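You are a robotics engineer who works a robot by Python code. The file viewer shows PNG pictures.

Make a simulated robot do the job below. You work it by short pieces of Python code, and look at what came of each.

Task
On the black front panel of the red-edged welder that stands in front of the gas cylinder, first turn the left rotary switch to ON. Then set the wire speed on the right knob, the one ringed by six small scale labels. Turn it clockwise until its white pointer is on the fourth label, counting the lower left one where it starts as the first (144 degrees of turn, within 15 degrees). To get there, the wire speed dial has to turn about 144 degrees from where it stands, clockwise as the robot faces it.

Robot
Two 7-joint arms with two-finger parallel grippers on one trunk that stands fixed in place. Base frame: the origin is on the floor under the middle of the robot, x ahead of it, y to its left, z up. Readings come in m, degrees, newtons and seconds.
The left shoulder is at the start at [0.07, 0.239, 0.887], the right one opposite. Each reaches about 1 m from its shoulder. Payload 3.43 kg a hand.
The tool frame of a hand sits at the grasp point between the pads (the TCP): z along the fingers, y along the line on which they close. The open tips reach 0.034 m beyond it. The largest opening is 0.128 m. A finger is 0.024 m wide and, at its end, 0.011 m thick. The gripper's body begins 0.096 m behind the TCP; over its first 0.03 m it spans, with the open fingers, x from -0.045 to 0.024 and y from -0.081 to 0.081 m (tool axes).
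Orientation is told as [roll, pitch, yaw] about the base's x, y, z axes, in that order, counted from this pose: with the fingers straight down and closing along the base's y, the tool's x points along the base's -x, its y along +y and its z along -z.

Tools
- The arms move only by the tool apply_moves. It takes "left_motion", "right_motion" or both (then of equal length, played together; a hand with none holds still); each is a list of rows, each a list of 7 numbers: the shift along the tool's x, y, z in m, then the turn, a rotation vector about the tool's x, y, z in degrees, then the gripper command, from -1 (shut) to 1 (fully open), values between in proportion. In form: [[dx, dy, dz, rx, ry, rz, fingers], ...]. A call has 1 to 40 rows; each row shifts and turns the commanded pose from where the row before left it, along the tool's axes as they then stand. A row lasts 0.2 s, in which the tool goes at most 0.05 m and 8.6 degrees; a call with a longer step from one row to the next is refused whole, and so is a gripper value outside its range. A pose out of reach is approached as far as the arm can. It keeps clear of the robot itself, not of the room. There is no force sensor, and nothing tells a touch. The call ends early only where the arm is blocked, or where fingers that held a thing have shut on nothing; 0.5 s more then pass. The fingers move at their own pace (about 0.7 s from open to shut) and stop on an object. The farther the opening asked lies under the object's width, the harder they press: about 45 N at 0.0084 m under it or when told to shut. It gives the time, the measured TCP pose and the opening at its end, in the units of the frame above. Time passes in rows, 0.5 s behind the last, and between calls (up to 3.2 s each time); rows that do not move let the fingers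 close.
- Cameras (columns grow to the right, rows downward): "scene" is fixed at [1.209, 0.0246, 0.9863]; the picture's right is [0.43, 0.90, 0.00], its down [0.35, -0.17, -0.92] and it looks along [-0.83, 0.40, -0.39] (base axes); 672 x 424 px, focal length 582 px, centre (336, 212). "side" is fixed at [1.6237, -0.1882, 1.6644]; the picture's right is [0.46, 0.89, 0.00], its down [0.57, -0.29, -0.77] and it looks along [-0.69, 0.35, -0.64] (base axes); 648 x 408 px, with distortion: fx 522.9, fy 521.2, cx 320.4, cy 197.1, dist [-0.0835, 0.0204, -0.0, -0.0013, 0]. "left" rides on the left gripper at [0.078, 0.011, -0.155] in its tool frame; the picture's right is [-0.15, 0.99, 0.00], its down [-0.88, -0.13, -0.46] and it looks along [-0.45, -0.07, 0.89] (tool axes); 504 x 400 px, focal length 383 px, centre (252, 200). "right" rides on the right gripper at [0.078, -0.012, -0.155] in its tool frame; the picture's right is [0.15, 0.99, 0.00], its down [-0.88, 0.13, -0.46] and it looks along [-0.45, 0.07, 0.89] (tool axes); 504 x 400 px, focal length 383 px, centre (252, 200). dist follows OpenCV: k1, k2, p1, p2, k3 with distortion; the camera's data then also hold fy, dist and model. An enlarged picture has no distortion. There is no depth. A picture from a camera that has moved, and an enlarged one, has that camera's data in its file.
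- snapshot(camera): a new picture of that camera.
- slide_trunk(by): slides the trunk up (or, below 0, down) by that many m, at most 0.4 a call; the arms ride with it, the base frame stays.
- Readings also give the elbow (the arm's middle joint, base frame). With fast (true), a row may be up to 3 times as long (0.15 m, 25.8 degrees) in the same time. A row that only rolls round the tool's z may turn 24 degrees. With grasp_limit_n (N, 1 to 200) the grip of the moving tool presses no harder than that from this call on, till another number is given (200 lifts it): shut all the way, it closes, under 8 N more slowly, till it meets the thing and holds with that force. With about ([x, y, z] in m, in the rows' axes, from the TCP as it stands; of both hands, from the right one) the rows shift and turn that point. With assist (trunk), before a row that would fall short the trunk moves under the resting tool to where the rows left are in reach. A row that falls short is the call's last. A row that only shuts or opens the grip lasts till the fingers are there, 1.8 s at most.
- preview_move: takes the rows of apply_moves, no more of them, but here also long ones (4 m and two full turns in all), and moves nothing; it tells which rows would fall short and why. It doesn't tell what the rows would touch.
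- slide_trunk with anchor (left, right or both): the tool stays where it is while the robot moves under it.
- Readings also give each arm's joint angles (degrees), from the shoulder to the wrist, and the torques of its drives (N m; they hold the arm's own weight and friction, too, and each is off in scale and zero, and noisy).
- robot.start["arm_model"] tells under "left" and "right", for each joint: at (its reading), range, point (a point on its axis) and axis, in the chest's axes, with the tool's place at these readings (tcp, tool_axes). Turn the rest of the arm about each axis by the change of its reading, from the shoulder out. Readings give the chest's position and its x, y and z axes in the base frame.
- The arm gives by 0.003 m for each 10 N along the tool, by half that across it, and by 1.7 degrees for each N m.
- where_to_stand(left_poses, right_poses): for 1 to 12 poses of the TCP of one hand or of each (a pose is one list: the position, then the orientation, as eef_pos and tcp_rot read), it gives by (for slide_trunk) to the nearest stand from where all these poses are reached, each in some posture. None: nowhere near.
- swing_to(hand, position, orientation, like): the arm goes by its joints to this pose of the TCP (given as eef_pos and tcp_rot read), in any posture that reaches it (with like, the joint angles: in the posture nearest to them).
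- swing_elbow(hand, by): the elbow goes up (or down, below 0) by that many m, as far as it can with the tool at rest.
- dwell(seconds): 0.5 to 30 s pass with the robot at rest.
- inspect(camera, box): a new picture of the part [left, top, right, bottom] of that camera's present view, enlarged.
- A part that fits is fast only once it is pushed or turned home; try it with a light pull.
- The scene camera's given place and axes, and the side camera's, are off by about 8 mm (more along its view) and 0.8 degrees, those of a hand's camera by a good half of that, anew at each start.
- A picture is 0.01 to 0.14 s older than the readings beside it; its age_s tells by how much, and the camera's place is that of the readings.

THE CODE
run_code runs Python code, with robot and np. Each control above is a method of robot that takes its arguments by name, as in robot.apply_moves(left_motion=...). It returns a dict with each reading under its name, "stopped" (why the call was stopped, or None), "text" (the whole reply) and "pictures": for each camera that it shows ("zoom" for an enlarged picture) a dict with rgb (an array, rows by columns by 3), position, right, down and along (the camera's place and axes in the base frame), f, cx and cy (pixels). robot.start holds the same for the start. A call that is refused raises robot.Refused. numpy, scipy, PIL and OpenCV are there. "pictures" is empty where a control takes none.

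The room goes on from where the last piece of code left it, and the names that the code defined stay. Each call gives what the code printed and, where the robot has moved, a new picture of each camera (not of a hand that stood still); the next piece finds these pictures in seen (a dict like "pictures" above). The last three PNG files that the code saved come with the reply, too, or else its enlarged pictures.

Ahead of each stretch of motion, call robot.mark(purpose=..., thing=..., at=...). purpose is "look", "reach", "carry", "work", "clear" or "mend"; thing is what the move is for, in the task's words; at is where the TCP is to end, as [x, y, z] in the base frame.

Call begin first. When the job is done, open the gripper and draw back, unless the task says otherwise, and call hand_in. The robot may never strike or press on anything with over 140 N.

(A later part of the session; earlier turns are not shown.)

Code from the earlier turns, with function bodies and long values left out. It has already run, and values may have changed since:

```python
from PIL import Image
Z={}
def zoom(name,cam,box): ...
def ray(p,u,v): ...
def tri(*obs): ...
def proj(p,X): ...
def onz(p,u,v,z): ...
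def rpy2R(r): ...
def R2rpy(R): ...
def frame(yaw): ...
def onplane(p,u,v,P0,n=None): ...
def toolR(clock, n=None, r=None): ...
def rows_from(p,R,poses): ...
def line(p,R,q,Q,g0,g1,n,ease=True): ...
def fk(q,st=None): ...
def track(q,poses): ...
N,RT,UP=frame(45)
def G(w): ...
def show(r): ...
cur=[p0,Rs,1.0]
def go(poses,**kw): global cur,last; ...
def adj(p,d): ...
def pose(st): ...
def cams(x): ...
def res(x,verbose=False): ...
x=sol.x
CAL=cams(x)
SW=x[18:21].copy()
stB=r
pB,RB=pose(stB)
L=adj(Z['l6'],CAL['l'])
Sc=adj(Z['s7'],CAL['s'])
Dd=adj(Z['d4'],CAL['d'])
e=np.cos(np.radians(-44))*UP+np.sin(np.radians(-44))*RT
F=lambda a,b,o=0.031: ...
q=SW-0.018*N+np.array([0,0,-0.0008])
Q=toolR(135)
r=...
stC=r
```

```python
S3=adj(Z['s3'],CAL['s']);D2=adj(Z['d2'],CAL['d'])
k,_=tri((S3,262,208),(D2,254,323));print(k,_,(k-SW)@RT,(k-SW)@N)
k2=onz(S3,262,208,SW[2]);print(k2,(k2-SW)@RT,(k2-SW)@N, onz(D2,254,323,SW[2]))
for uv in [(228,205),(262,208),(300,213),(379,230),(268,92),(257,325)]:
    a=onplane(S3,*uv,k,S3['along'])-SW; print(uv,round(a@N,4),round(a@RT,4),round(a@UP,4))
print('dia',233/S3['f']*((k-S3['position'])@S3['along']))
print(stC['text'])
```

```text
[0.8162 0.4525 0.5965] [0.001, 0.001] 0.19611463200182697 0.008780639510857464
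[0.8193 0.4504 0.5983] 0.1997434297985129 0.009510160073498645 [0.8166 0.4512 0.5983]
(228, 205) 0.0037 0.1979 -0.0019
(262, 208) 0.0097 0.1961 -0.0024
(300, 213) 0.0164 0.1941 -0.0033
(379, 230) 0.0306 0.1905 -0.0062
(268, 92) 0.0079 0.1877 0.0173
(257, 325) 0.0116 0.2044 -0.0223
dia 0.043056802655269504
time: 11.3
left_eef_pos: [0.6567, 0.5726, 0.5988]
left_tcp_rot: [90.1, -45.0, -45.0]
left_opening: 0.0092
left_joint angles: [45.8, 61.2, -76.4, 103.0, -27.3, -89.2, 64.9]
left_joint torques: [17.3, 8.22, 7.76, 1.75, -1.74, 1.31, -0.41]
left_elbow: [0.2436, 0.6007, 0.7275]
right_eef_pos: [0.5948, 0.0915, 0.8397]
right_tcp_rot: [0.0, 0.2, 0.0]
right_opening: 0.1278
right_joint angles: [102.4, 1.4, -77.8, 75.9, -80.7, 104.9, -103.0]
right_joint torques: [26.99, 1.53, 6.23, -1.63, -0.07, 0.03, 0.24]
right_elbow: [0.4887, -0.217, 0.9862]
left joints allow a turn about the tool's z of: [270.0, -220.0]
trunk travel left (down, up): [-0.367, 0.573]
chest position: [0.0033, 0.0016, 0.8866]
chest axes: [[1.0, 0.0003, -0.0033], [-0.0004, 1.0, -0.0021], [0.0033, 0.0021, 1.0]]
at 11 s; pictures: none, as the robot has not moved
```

```python
KN=SW+0.199*RT+0.003*N
Q=toolR(225); qb=SW-0.058*N
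robot.mark(purpose='clear',thing='left rotary switch',at=[float(v) for v in qb])
r=go([(cur[0],Q,G(0.03))]+line(cur[0],Q,qb,Q,G(0.03),G(0.045),3))
if r['stopped'] is None:
    q=KN-0.065*N
    robot.mark(purpose='reach',thing='wire speed knob',at=[float(v) for v in KN-0.016*N])
    r=go(line(qb,Q,q,Q,G(0.045),G(0.08),8));print(q)
stD=r
zoom('l8','left',[130,30,380,230])
zoom('s9','scene',[440,285,590,385])
zoom('d5','side',[330,200,438,285])
```

```text
stopped None
time 12.9
left_eef_pos [0.6292, 0.5433, 0.5979]
left_tcp_rot [90.4, -44.9, -45.2]
left_opening 0.0449
left_joint angles [44.8, 61.1, -78.2, 108.9, -28.8, -95.7, 64.1]
left_joint torques [15.6, 10.86, 6.85, 1.72, -1.21, -0.19, -0.11]
left_elbow [0.2394, 0.5985, 0.7266]
chest position [0.0034, 0.0012, 0.8872]
clock 225.0998254677818 z [0.7061 0.7081 0.0049]
stopped None
time 15.0
left_eef_pos [0.7677, 0.4002, 0.5976]
left_tcp_rot [90.3, -44.8, -45.4]
left_opening 0.079
left_joint angles [54.2, 36.5, -77.8, 87.7, -27.5, -95.7, 55.7]
left_joint torques [23.29, 4.78, 7.35, 1.91, -1.13, 0.12, -0.19]
left_elbow [0.3674, 0.4682, 0.6798]
chest position [0.0038, 0.0019, 0.8868]
clock 225.19930187958192 z [0.7094 0.7048 0.0037]
[0.7682 0.4004 0.5983]
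l8 {'f': 766.8, 'cx': 246.0, 'cy': 340.0} (400, 504, 3)
s9 {'f': 2469.7, 'cx': -423.0, 'cy': -309.5} (424, 672, 3)
d5 {'f': 2498.4, 'cx': 18.0, 'cy': -13.8} (411, 648, 3)
at 15 s; pictures: scene, left, side, l8.png, s9.png, d5.png
```

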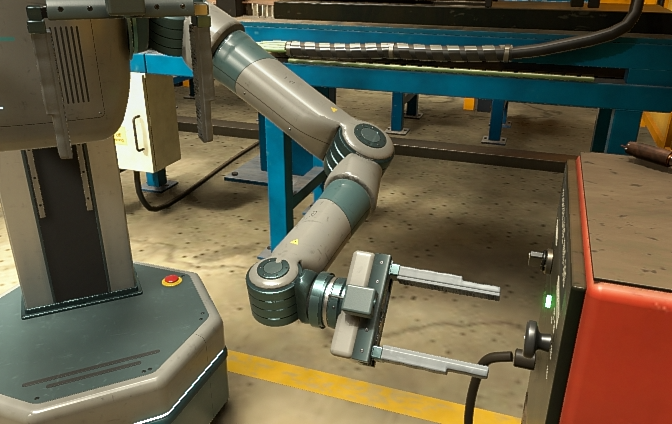

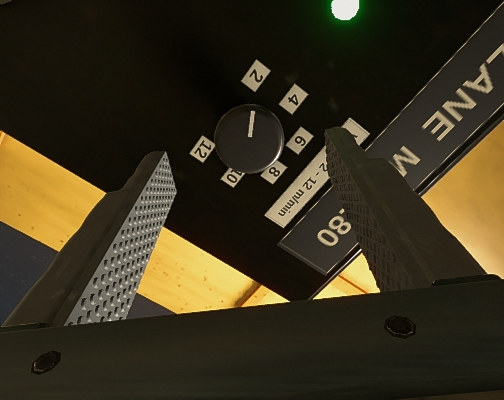

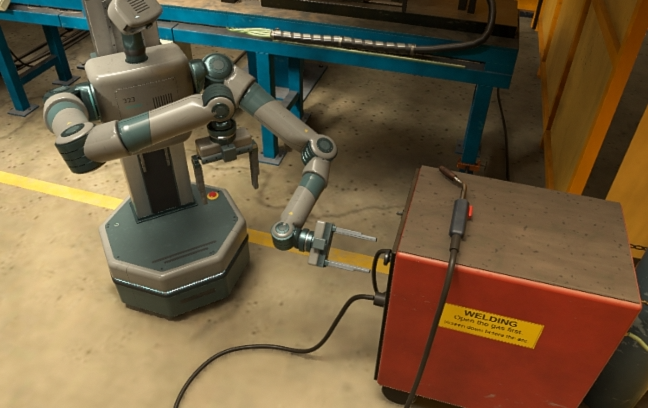

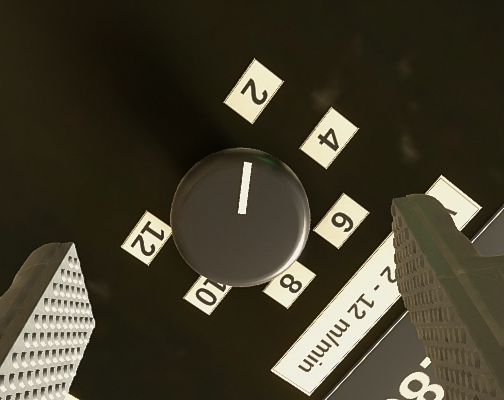

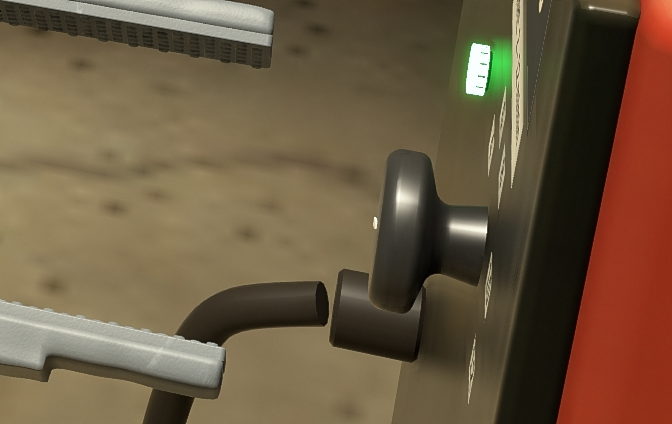

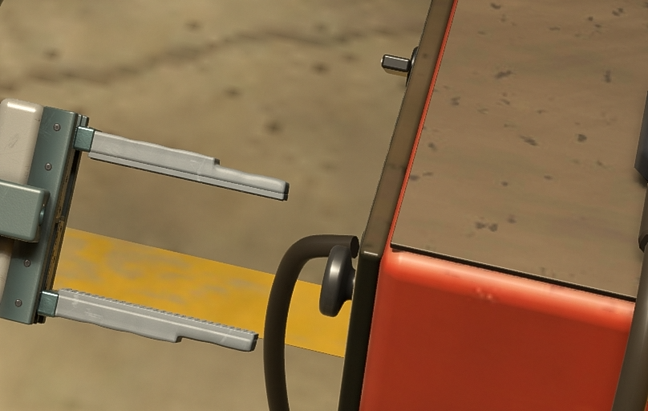

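```python
pD,RD=pose(stD)
L=adj(Z['l8'],CAL['l']);Sc=adj(Z['s9'],CAL['s'])
F=lambda a,b,o=0.079:pD+RD@np.array([a*0.0119,b*(o/2+0.0012),0.0342])
print('tips',proj(L,F(1,1)),proj(L,F(1,-1)),proj(Sc,F(1,1)),proj(Sc,F(-1,1)),proj(Sc,F(-1,-1)))
k,_=tri((L,240.5,217.5),(S3,262,208));print(k,_,(k-SW)@RT,(k-SW)@N,RD.T@(k-pD))
def ang(v): return np.degrees(np.arctan2(v@RT,v@UP))
PP=SW+0.0335*N
labs=[onplane(L,*uv,PP) for uv in [(253.5,91.5),(329,138),(341,221),(289.5,281),(208,288),(147,238)]]
for l in labs: print(round(ang(l-k),1),round(np.hypot((l-k)@RT,(l-k)@UP),4))
a=onplane(L,247.5,162,k-0.007*N);b=onplane(L,242,213,k-0.007*N);print('pointer',ang(a-b),ang(a-k),(b-k)@RT,(b-k)@UP)
import cv2
def rect(p,C,half=0.07,n=560):
    u=np.linspace(-half,half,n);U,V=np.meshgrid(u,-u)
    X=C+U[...,None]*RT+V[...,None]*UP-p['position'];z=X@p['along']
    mx=(p['cx']+p['f']*(X@p['right'])/z).astype('f4');my=(p['cy']+p['f']*(X@p['down'])/z).astype('f4')
    return cv2.remap(p['rgb'],mx,my,cv2.INTER_LINEAR)
Image.fromarray(rect(L,k+0.024*N)).save('rect.png')
zoom('l9','left',[200,95,300,180])
q=k-0.022*N
print(robot.preview_move(left_motion=rows_from(cur[0],cur[1],line(cur[0],cur[1],q,toolR(225),0,0,2)+line(q,toolR(225),q,toolR(225+150),0,0,12)+line(q,toolR(375),q-0.09*N,toolR(375),0,0,4)))['text'])
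```

```text
tips [386.9687 204.4058] [ 70.8506 250.2271] [273.3951  66.7462] [274.5559  44.7672] [230.6891 348.7491]
[0.8173 0.4526 0.5971] [0.0006, 0.0006] 0.1968217387830135 0.009629167648281301 [0.0021 0.001  0.0721]
-118.3 0.0333
-69.1 0.0343
-21.4 0.0354
24.4 0.0355
72.2 0.0354
118.3 0.0349
pointer -120.05590370541918 -117.75762306420654 -0.003634228121487082 -0.0012274753259312599
l9 {'f': 1804.1, 'cx': 261.4, 'cy': 494.1} (400, 504, 3)
every row is in reach
at 15 s; pictures: scene, side, rect.png, l9.png
```

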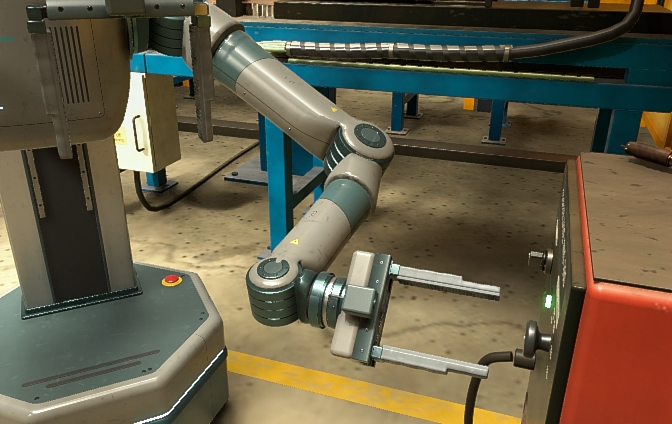

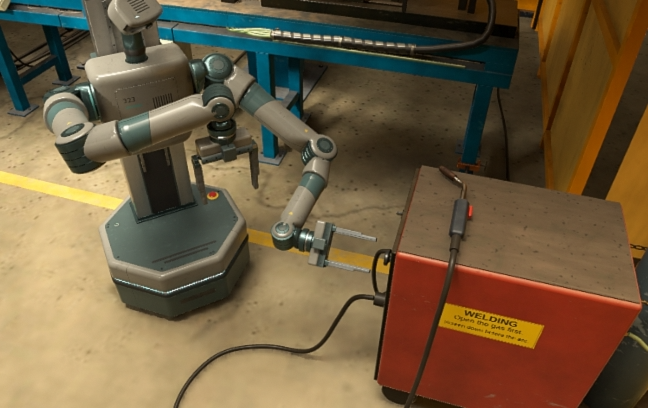

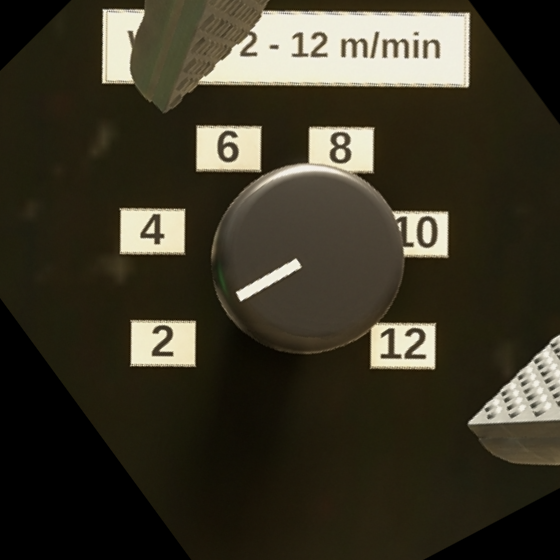

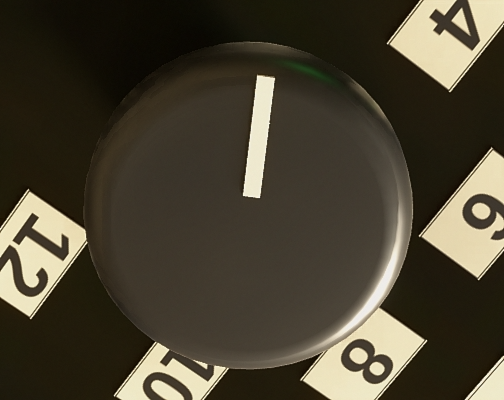

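```python
K=k+0.0008*RT+np.array([0,0,0.0005])
q=K-0.021*N;Q=toolR(225)
robot.mark(purpose='reach',thing='wire speed knob',at=[float(v) for v in q])
r=go(line(cur[0],cur[1],q,Q,cur[2],G(0.06),5));print(q)
stE=r;pE,RE=pose(stE)
zoom('l10','left',[160,90,340,230])
zoom('s10','scene',[480,295,590,385])
L=adj(Z['l10'],CAL['l']);Sc=adj(Z['s10'],CAL['s'])
F=lambda a,b,o=r['left_opening']:pE+RE@np.array([a*0.0119,b*(o/2+0.0012),0.0342])
print('tips',proj(L,F(1,1)),proj(L,F(1,-1)),'axis',proj(L,pE+RE[:,2]*((k-pE)@N)),'k',proj(L,k))
```

```text
stopped None
time 16.4
left_eef_pos [0.8021, 0.4353, 0.5972]
left_tcp_rot [90.1, -44.7, -45.1]
left_opening 0.0598
left_joint angles [55.3, 36.3, -76.4, 79.7, -26.7, -88.0, 57.2]
left_joint torques [24.33, 5.92, 7.28, 1.56, -1.15, 0.08, -0.15]
left_elbow [0.3737, 0.4663, 0.6886]
chest position [0.0039, 0.002, 0.8868]
clock 225.29995636913864 z [0.7075 0.7067 0.0012]
[0.803  0.4372 0.5976]
l10 {'f': 1073.5, 'cx': 257.6, 'cy': 312.0} (400, 504, 3)
s10 {'f': 2744.1, 'cx': -601.5, 'cy': -391.0} (424, 672, 3)
tips [408.2255 134.2124] [ 71.5343 181.9842] axis [247.1914 242.0975] k [251.5533 235.4545]
at 16 s; pictures: scene, left, side, l10.png, s10.png
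```

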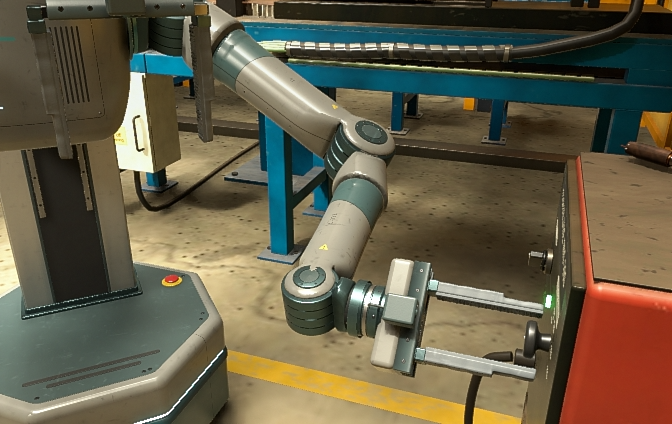

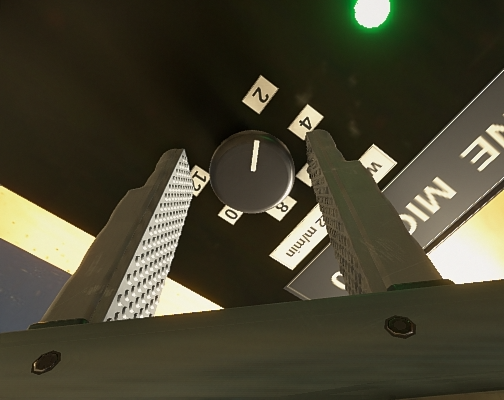

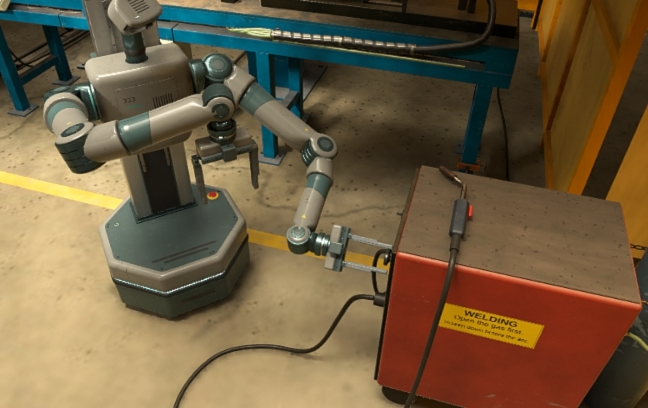

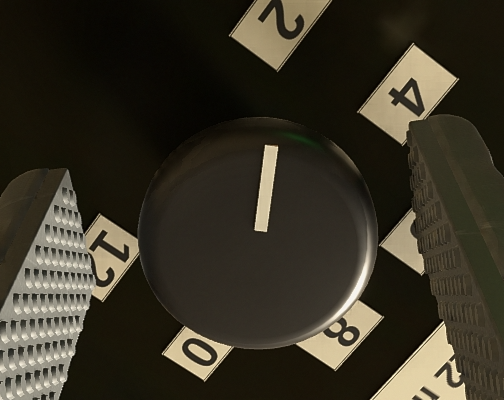

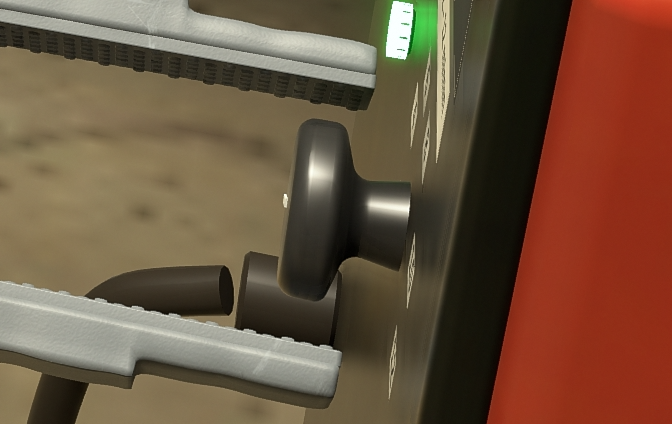

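```python
q=cur[0]+0.0014*Q[:,1]
robot.mark(purpose='work',thing='wire speed knob',at=[float(v) for v in q])
r=go([(q,Q,G(0.052)),(q,Q,-1)],grasp_limit_n=30)
zoom('l11','left',[160,90,340,230])
if 0.035<r['left_opening']<0.048:
    ps=[(q,toolR(225+144*(t*t*(3-2*t))),-1) for t in np.arange(1,15)/14]
    r=go(ps)
stF=r
zoom('l12','left',[160,70,340,230])
L=adj(Z['l12'],CAL['l'])
Image.fromarray(rect(L,k+0.024*N)).save('rect.png')
```

```text
stopped None
time 17.6
left_eef_pos [0.8009, 0.4366, 0.5981]
left_tcp_rot [90.1, -44.9, -45.2]
left_opening 0.0416
left_joint angles [55.3, 36.6, -76.2, 80.0, -26.7, -87.8, 57.3]
left_joint torques [24.01, 5.02, 6.96, 1.73, -1.49, 0.18, -0.24]
left_elbow [0.3737, 0.467, 0.6902]
chest position [0.0039, 0.002, 0.8868]
clock 225.0998254677818 z [0.7087 0.7055 0.0012]
l11 {'f': 1073.5, 'cx': 257.6, 'cy': 312.0} (400, 504, 3)
stopped None
time 20.9
left_eef_pos [0.802, 0.4356, 0.6018]
left_tcp_rot [-94.1, 80.8, 130.6]
left_opening 0.0416
left_joint angles [77.8, 34.5, -116.4, 80.0, -3.7, -93.9, -64.7]
left_joint torques [20.62, 6.94, 3.45, -3.19, 1.54, -1.05, -0.19]
left_elbow [0.427, 0.4582, 0.7965]
chest position [0.0042, 0.0008, 0.8878]
clock 9.173346978957618 z [0.7114 0.7027 0.0114]
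l12 {'f': 958.4, 'cx': 257.0, 'cy': 325.0} (400, 504, 3)
at 21 s; pictures: scene, left, side, l11.png, l12.png, rect.png
```

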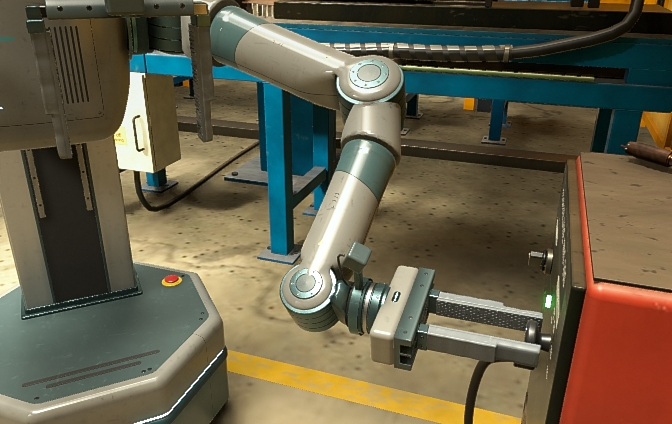

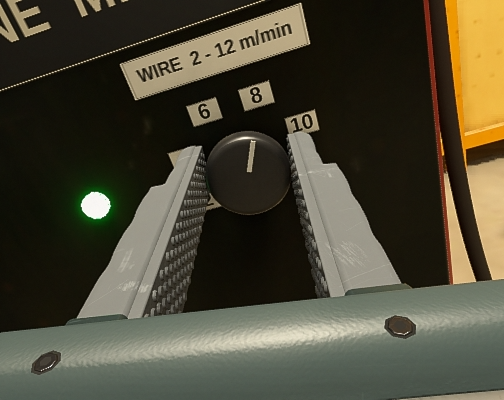

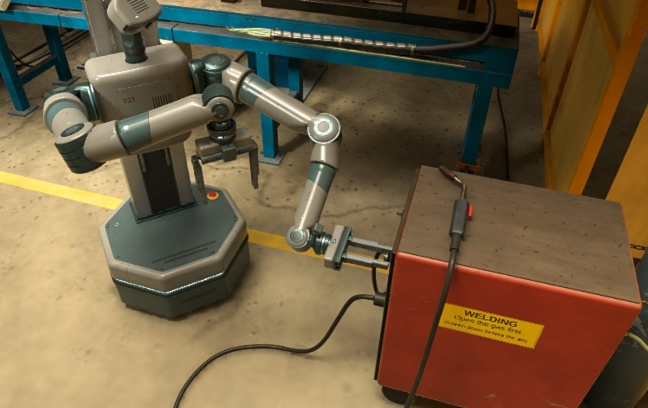

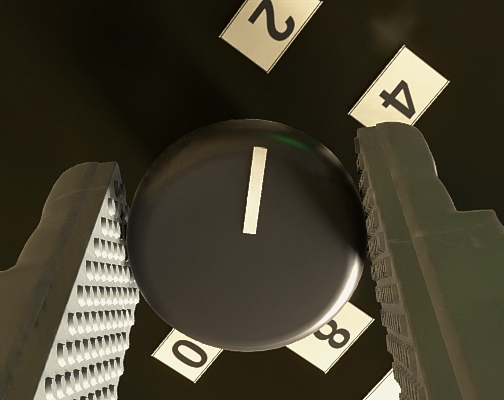

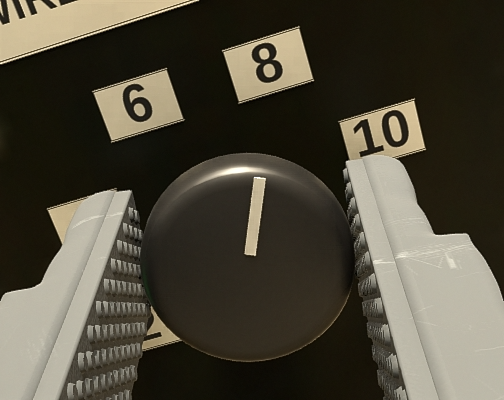

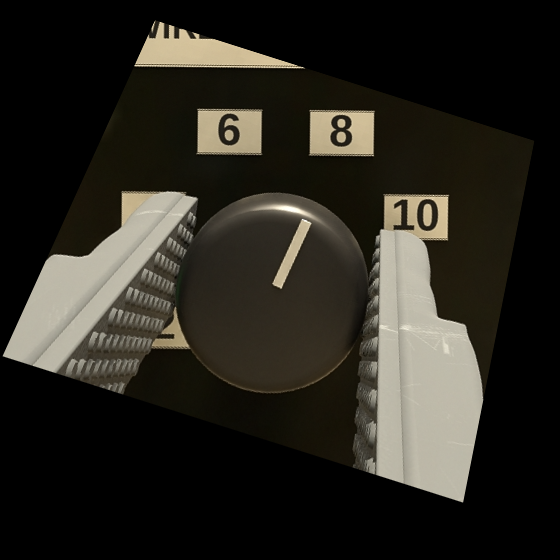

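```python
a=onplane(L,259.5,178,k-0.007*N);b=onplane(L,250.5,255,k-0.007*N);print('pointer',ang(a-b))
Q=cur[1];qb=cur[0]-0.11*N
ps=[(cur[0],Q,G(0.065))]+line(cur[0],Q,qb,Q,G(0.065),1,6)
pv=robot.preview_move(left_motion=rows_from(cur[0],cur[1],ps))['text'];print(pv)
if 'every row' in pv:
    robot.mark(purpose='clear',thing='wire speed knob',at=[float(v) for v in qb])
    r=go(ps)
    zoom('l13','left',[180,30,320,150])
    zoom('s11','scene',[490,225,600,370])
    L=adj(Z['l13'],CAL['l'])
    Lf=adj(robot.snapshot(camera='left')['pictures']['left'],CAL['l'])
    Image.fromarray(rect(Lf,k+0.024*N-0.1*RT,0.18,720)).save('rect.png')
```

```text
pointer 24.000562231508525
every row is in reach
stopped None
time 23.0
left_eef_pos [0.7239, 0.3608, 0.599]
left_tcp_rot [-90.4, 81.0, 134.7]
left_opening 0.1276
left_joint angles [76.6, 33.1, -116.6, 96.1, -3.2, -111.8, -64.6]
left_joint torques [23.79, 1.46, 6.64, -0.35, -0.88, -0.42, -0.09]
left_elbow [0.4324, 0.4454, 0.7854]
chest position [0.0054, 0.0017, 0.8872]
clock 8.999878649546616 z [0.7059 0.7083 0.0011]
l13 {'f': 1277.9, 'cx': 258.7, 'cy': 566.7} (400, 504, 3)
s11 {'f': 1703.2, 'cx': -275.1, 'cy': -38.0} (424, 672, 3)
at 23 s; pictures: scene, left, side, l13.png, s11.png, rect.png
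```

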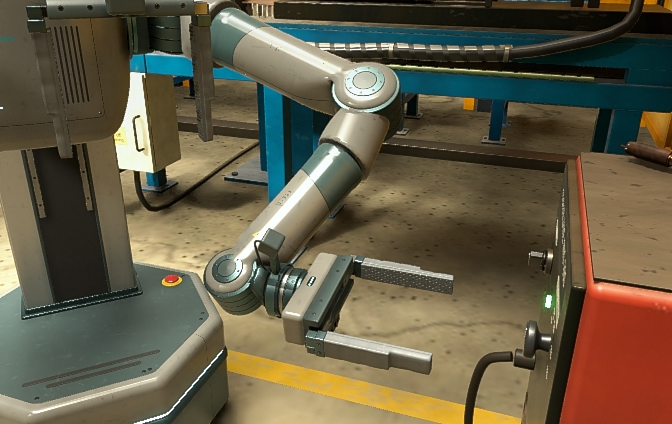

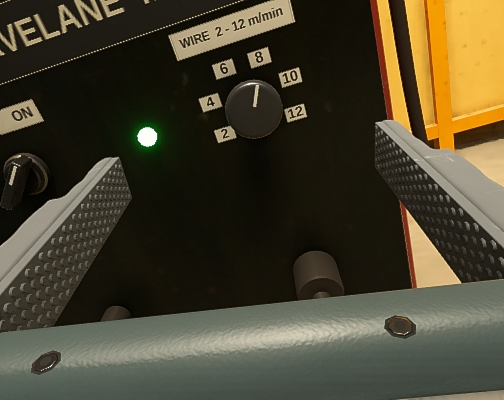

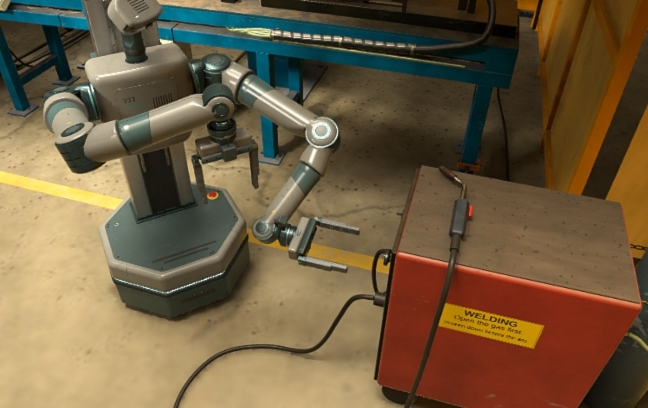

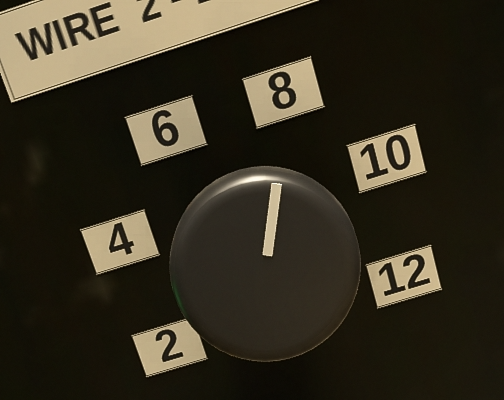

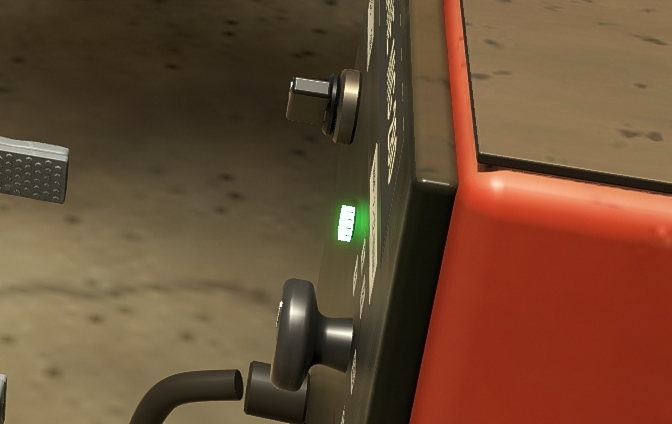

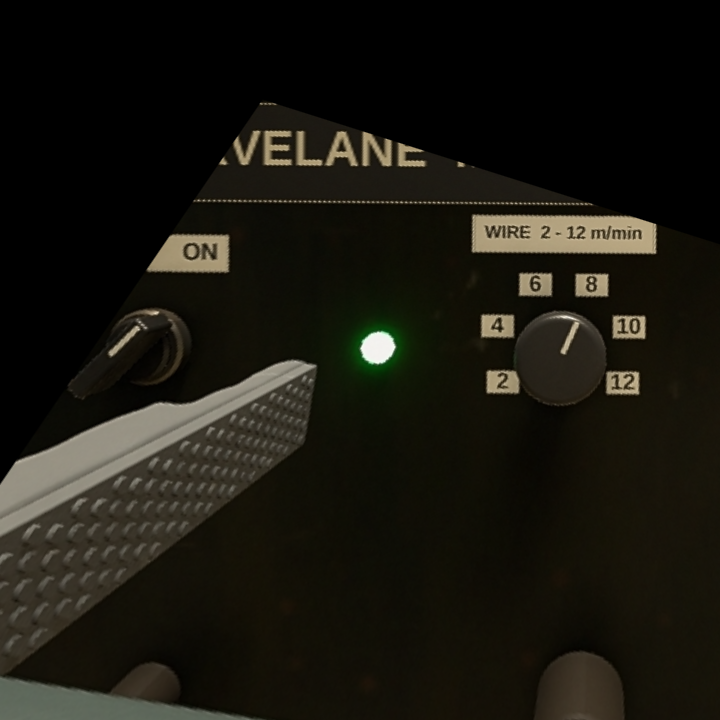

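Request:
hand_in()

```text
Handed in.
```

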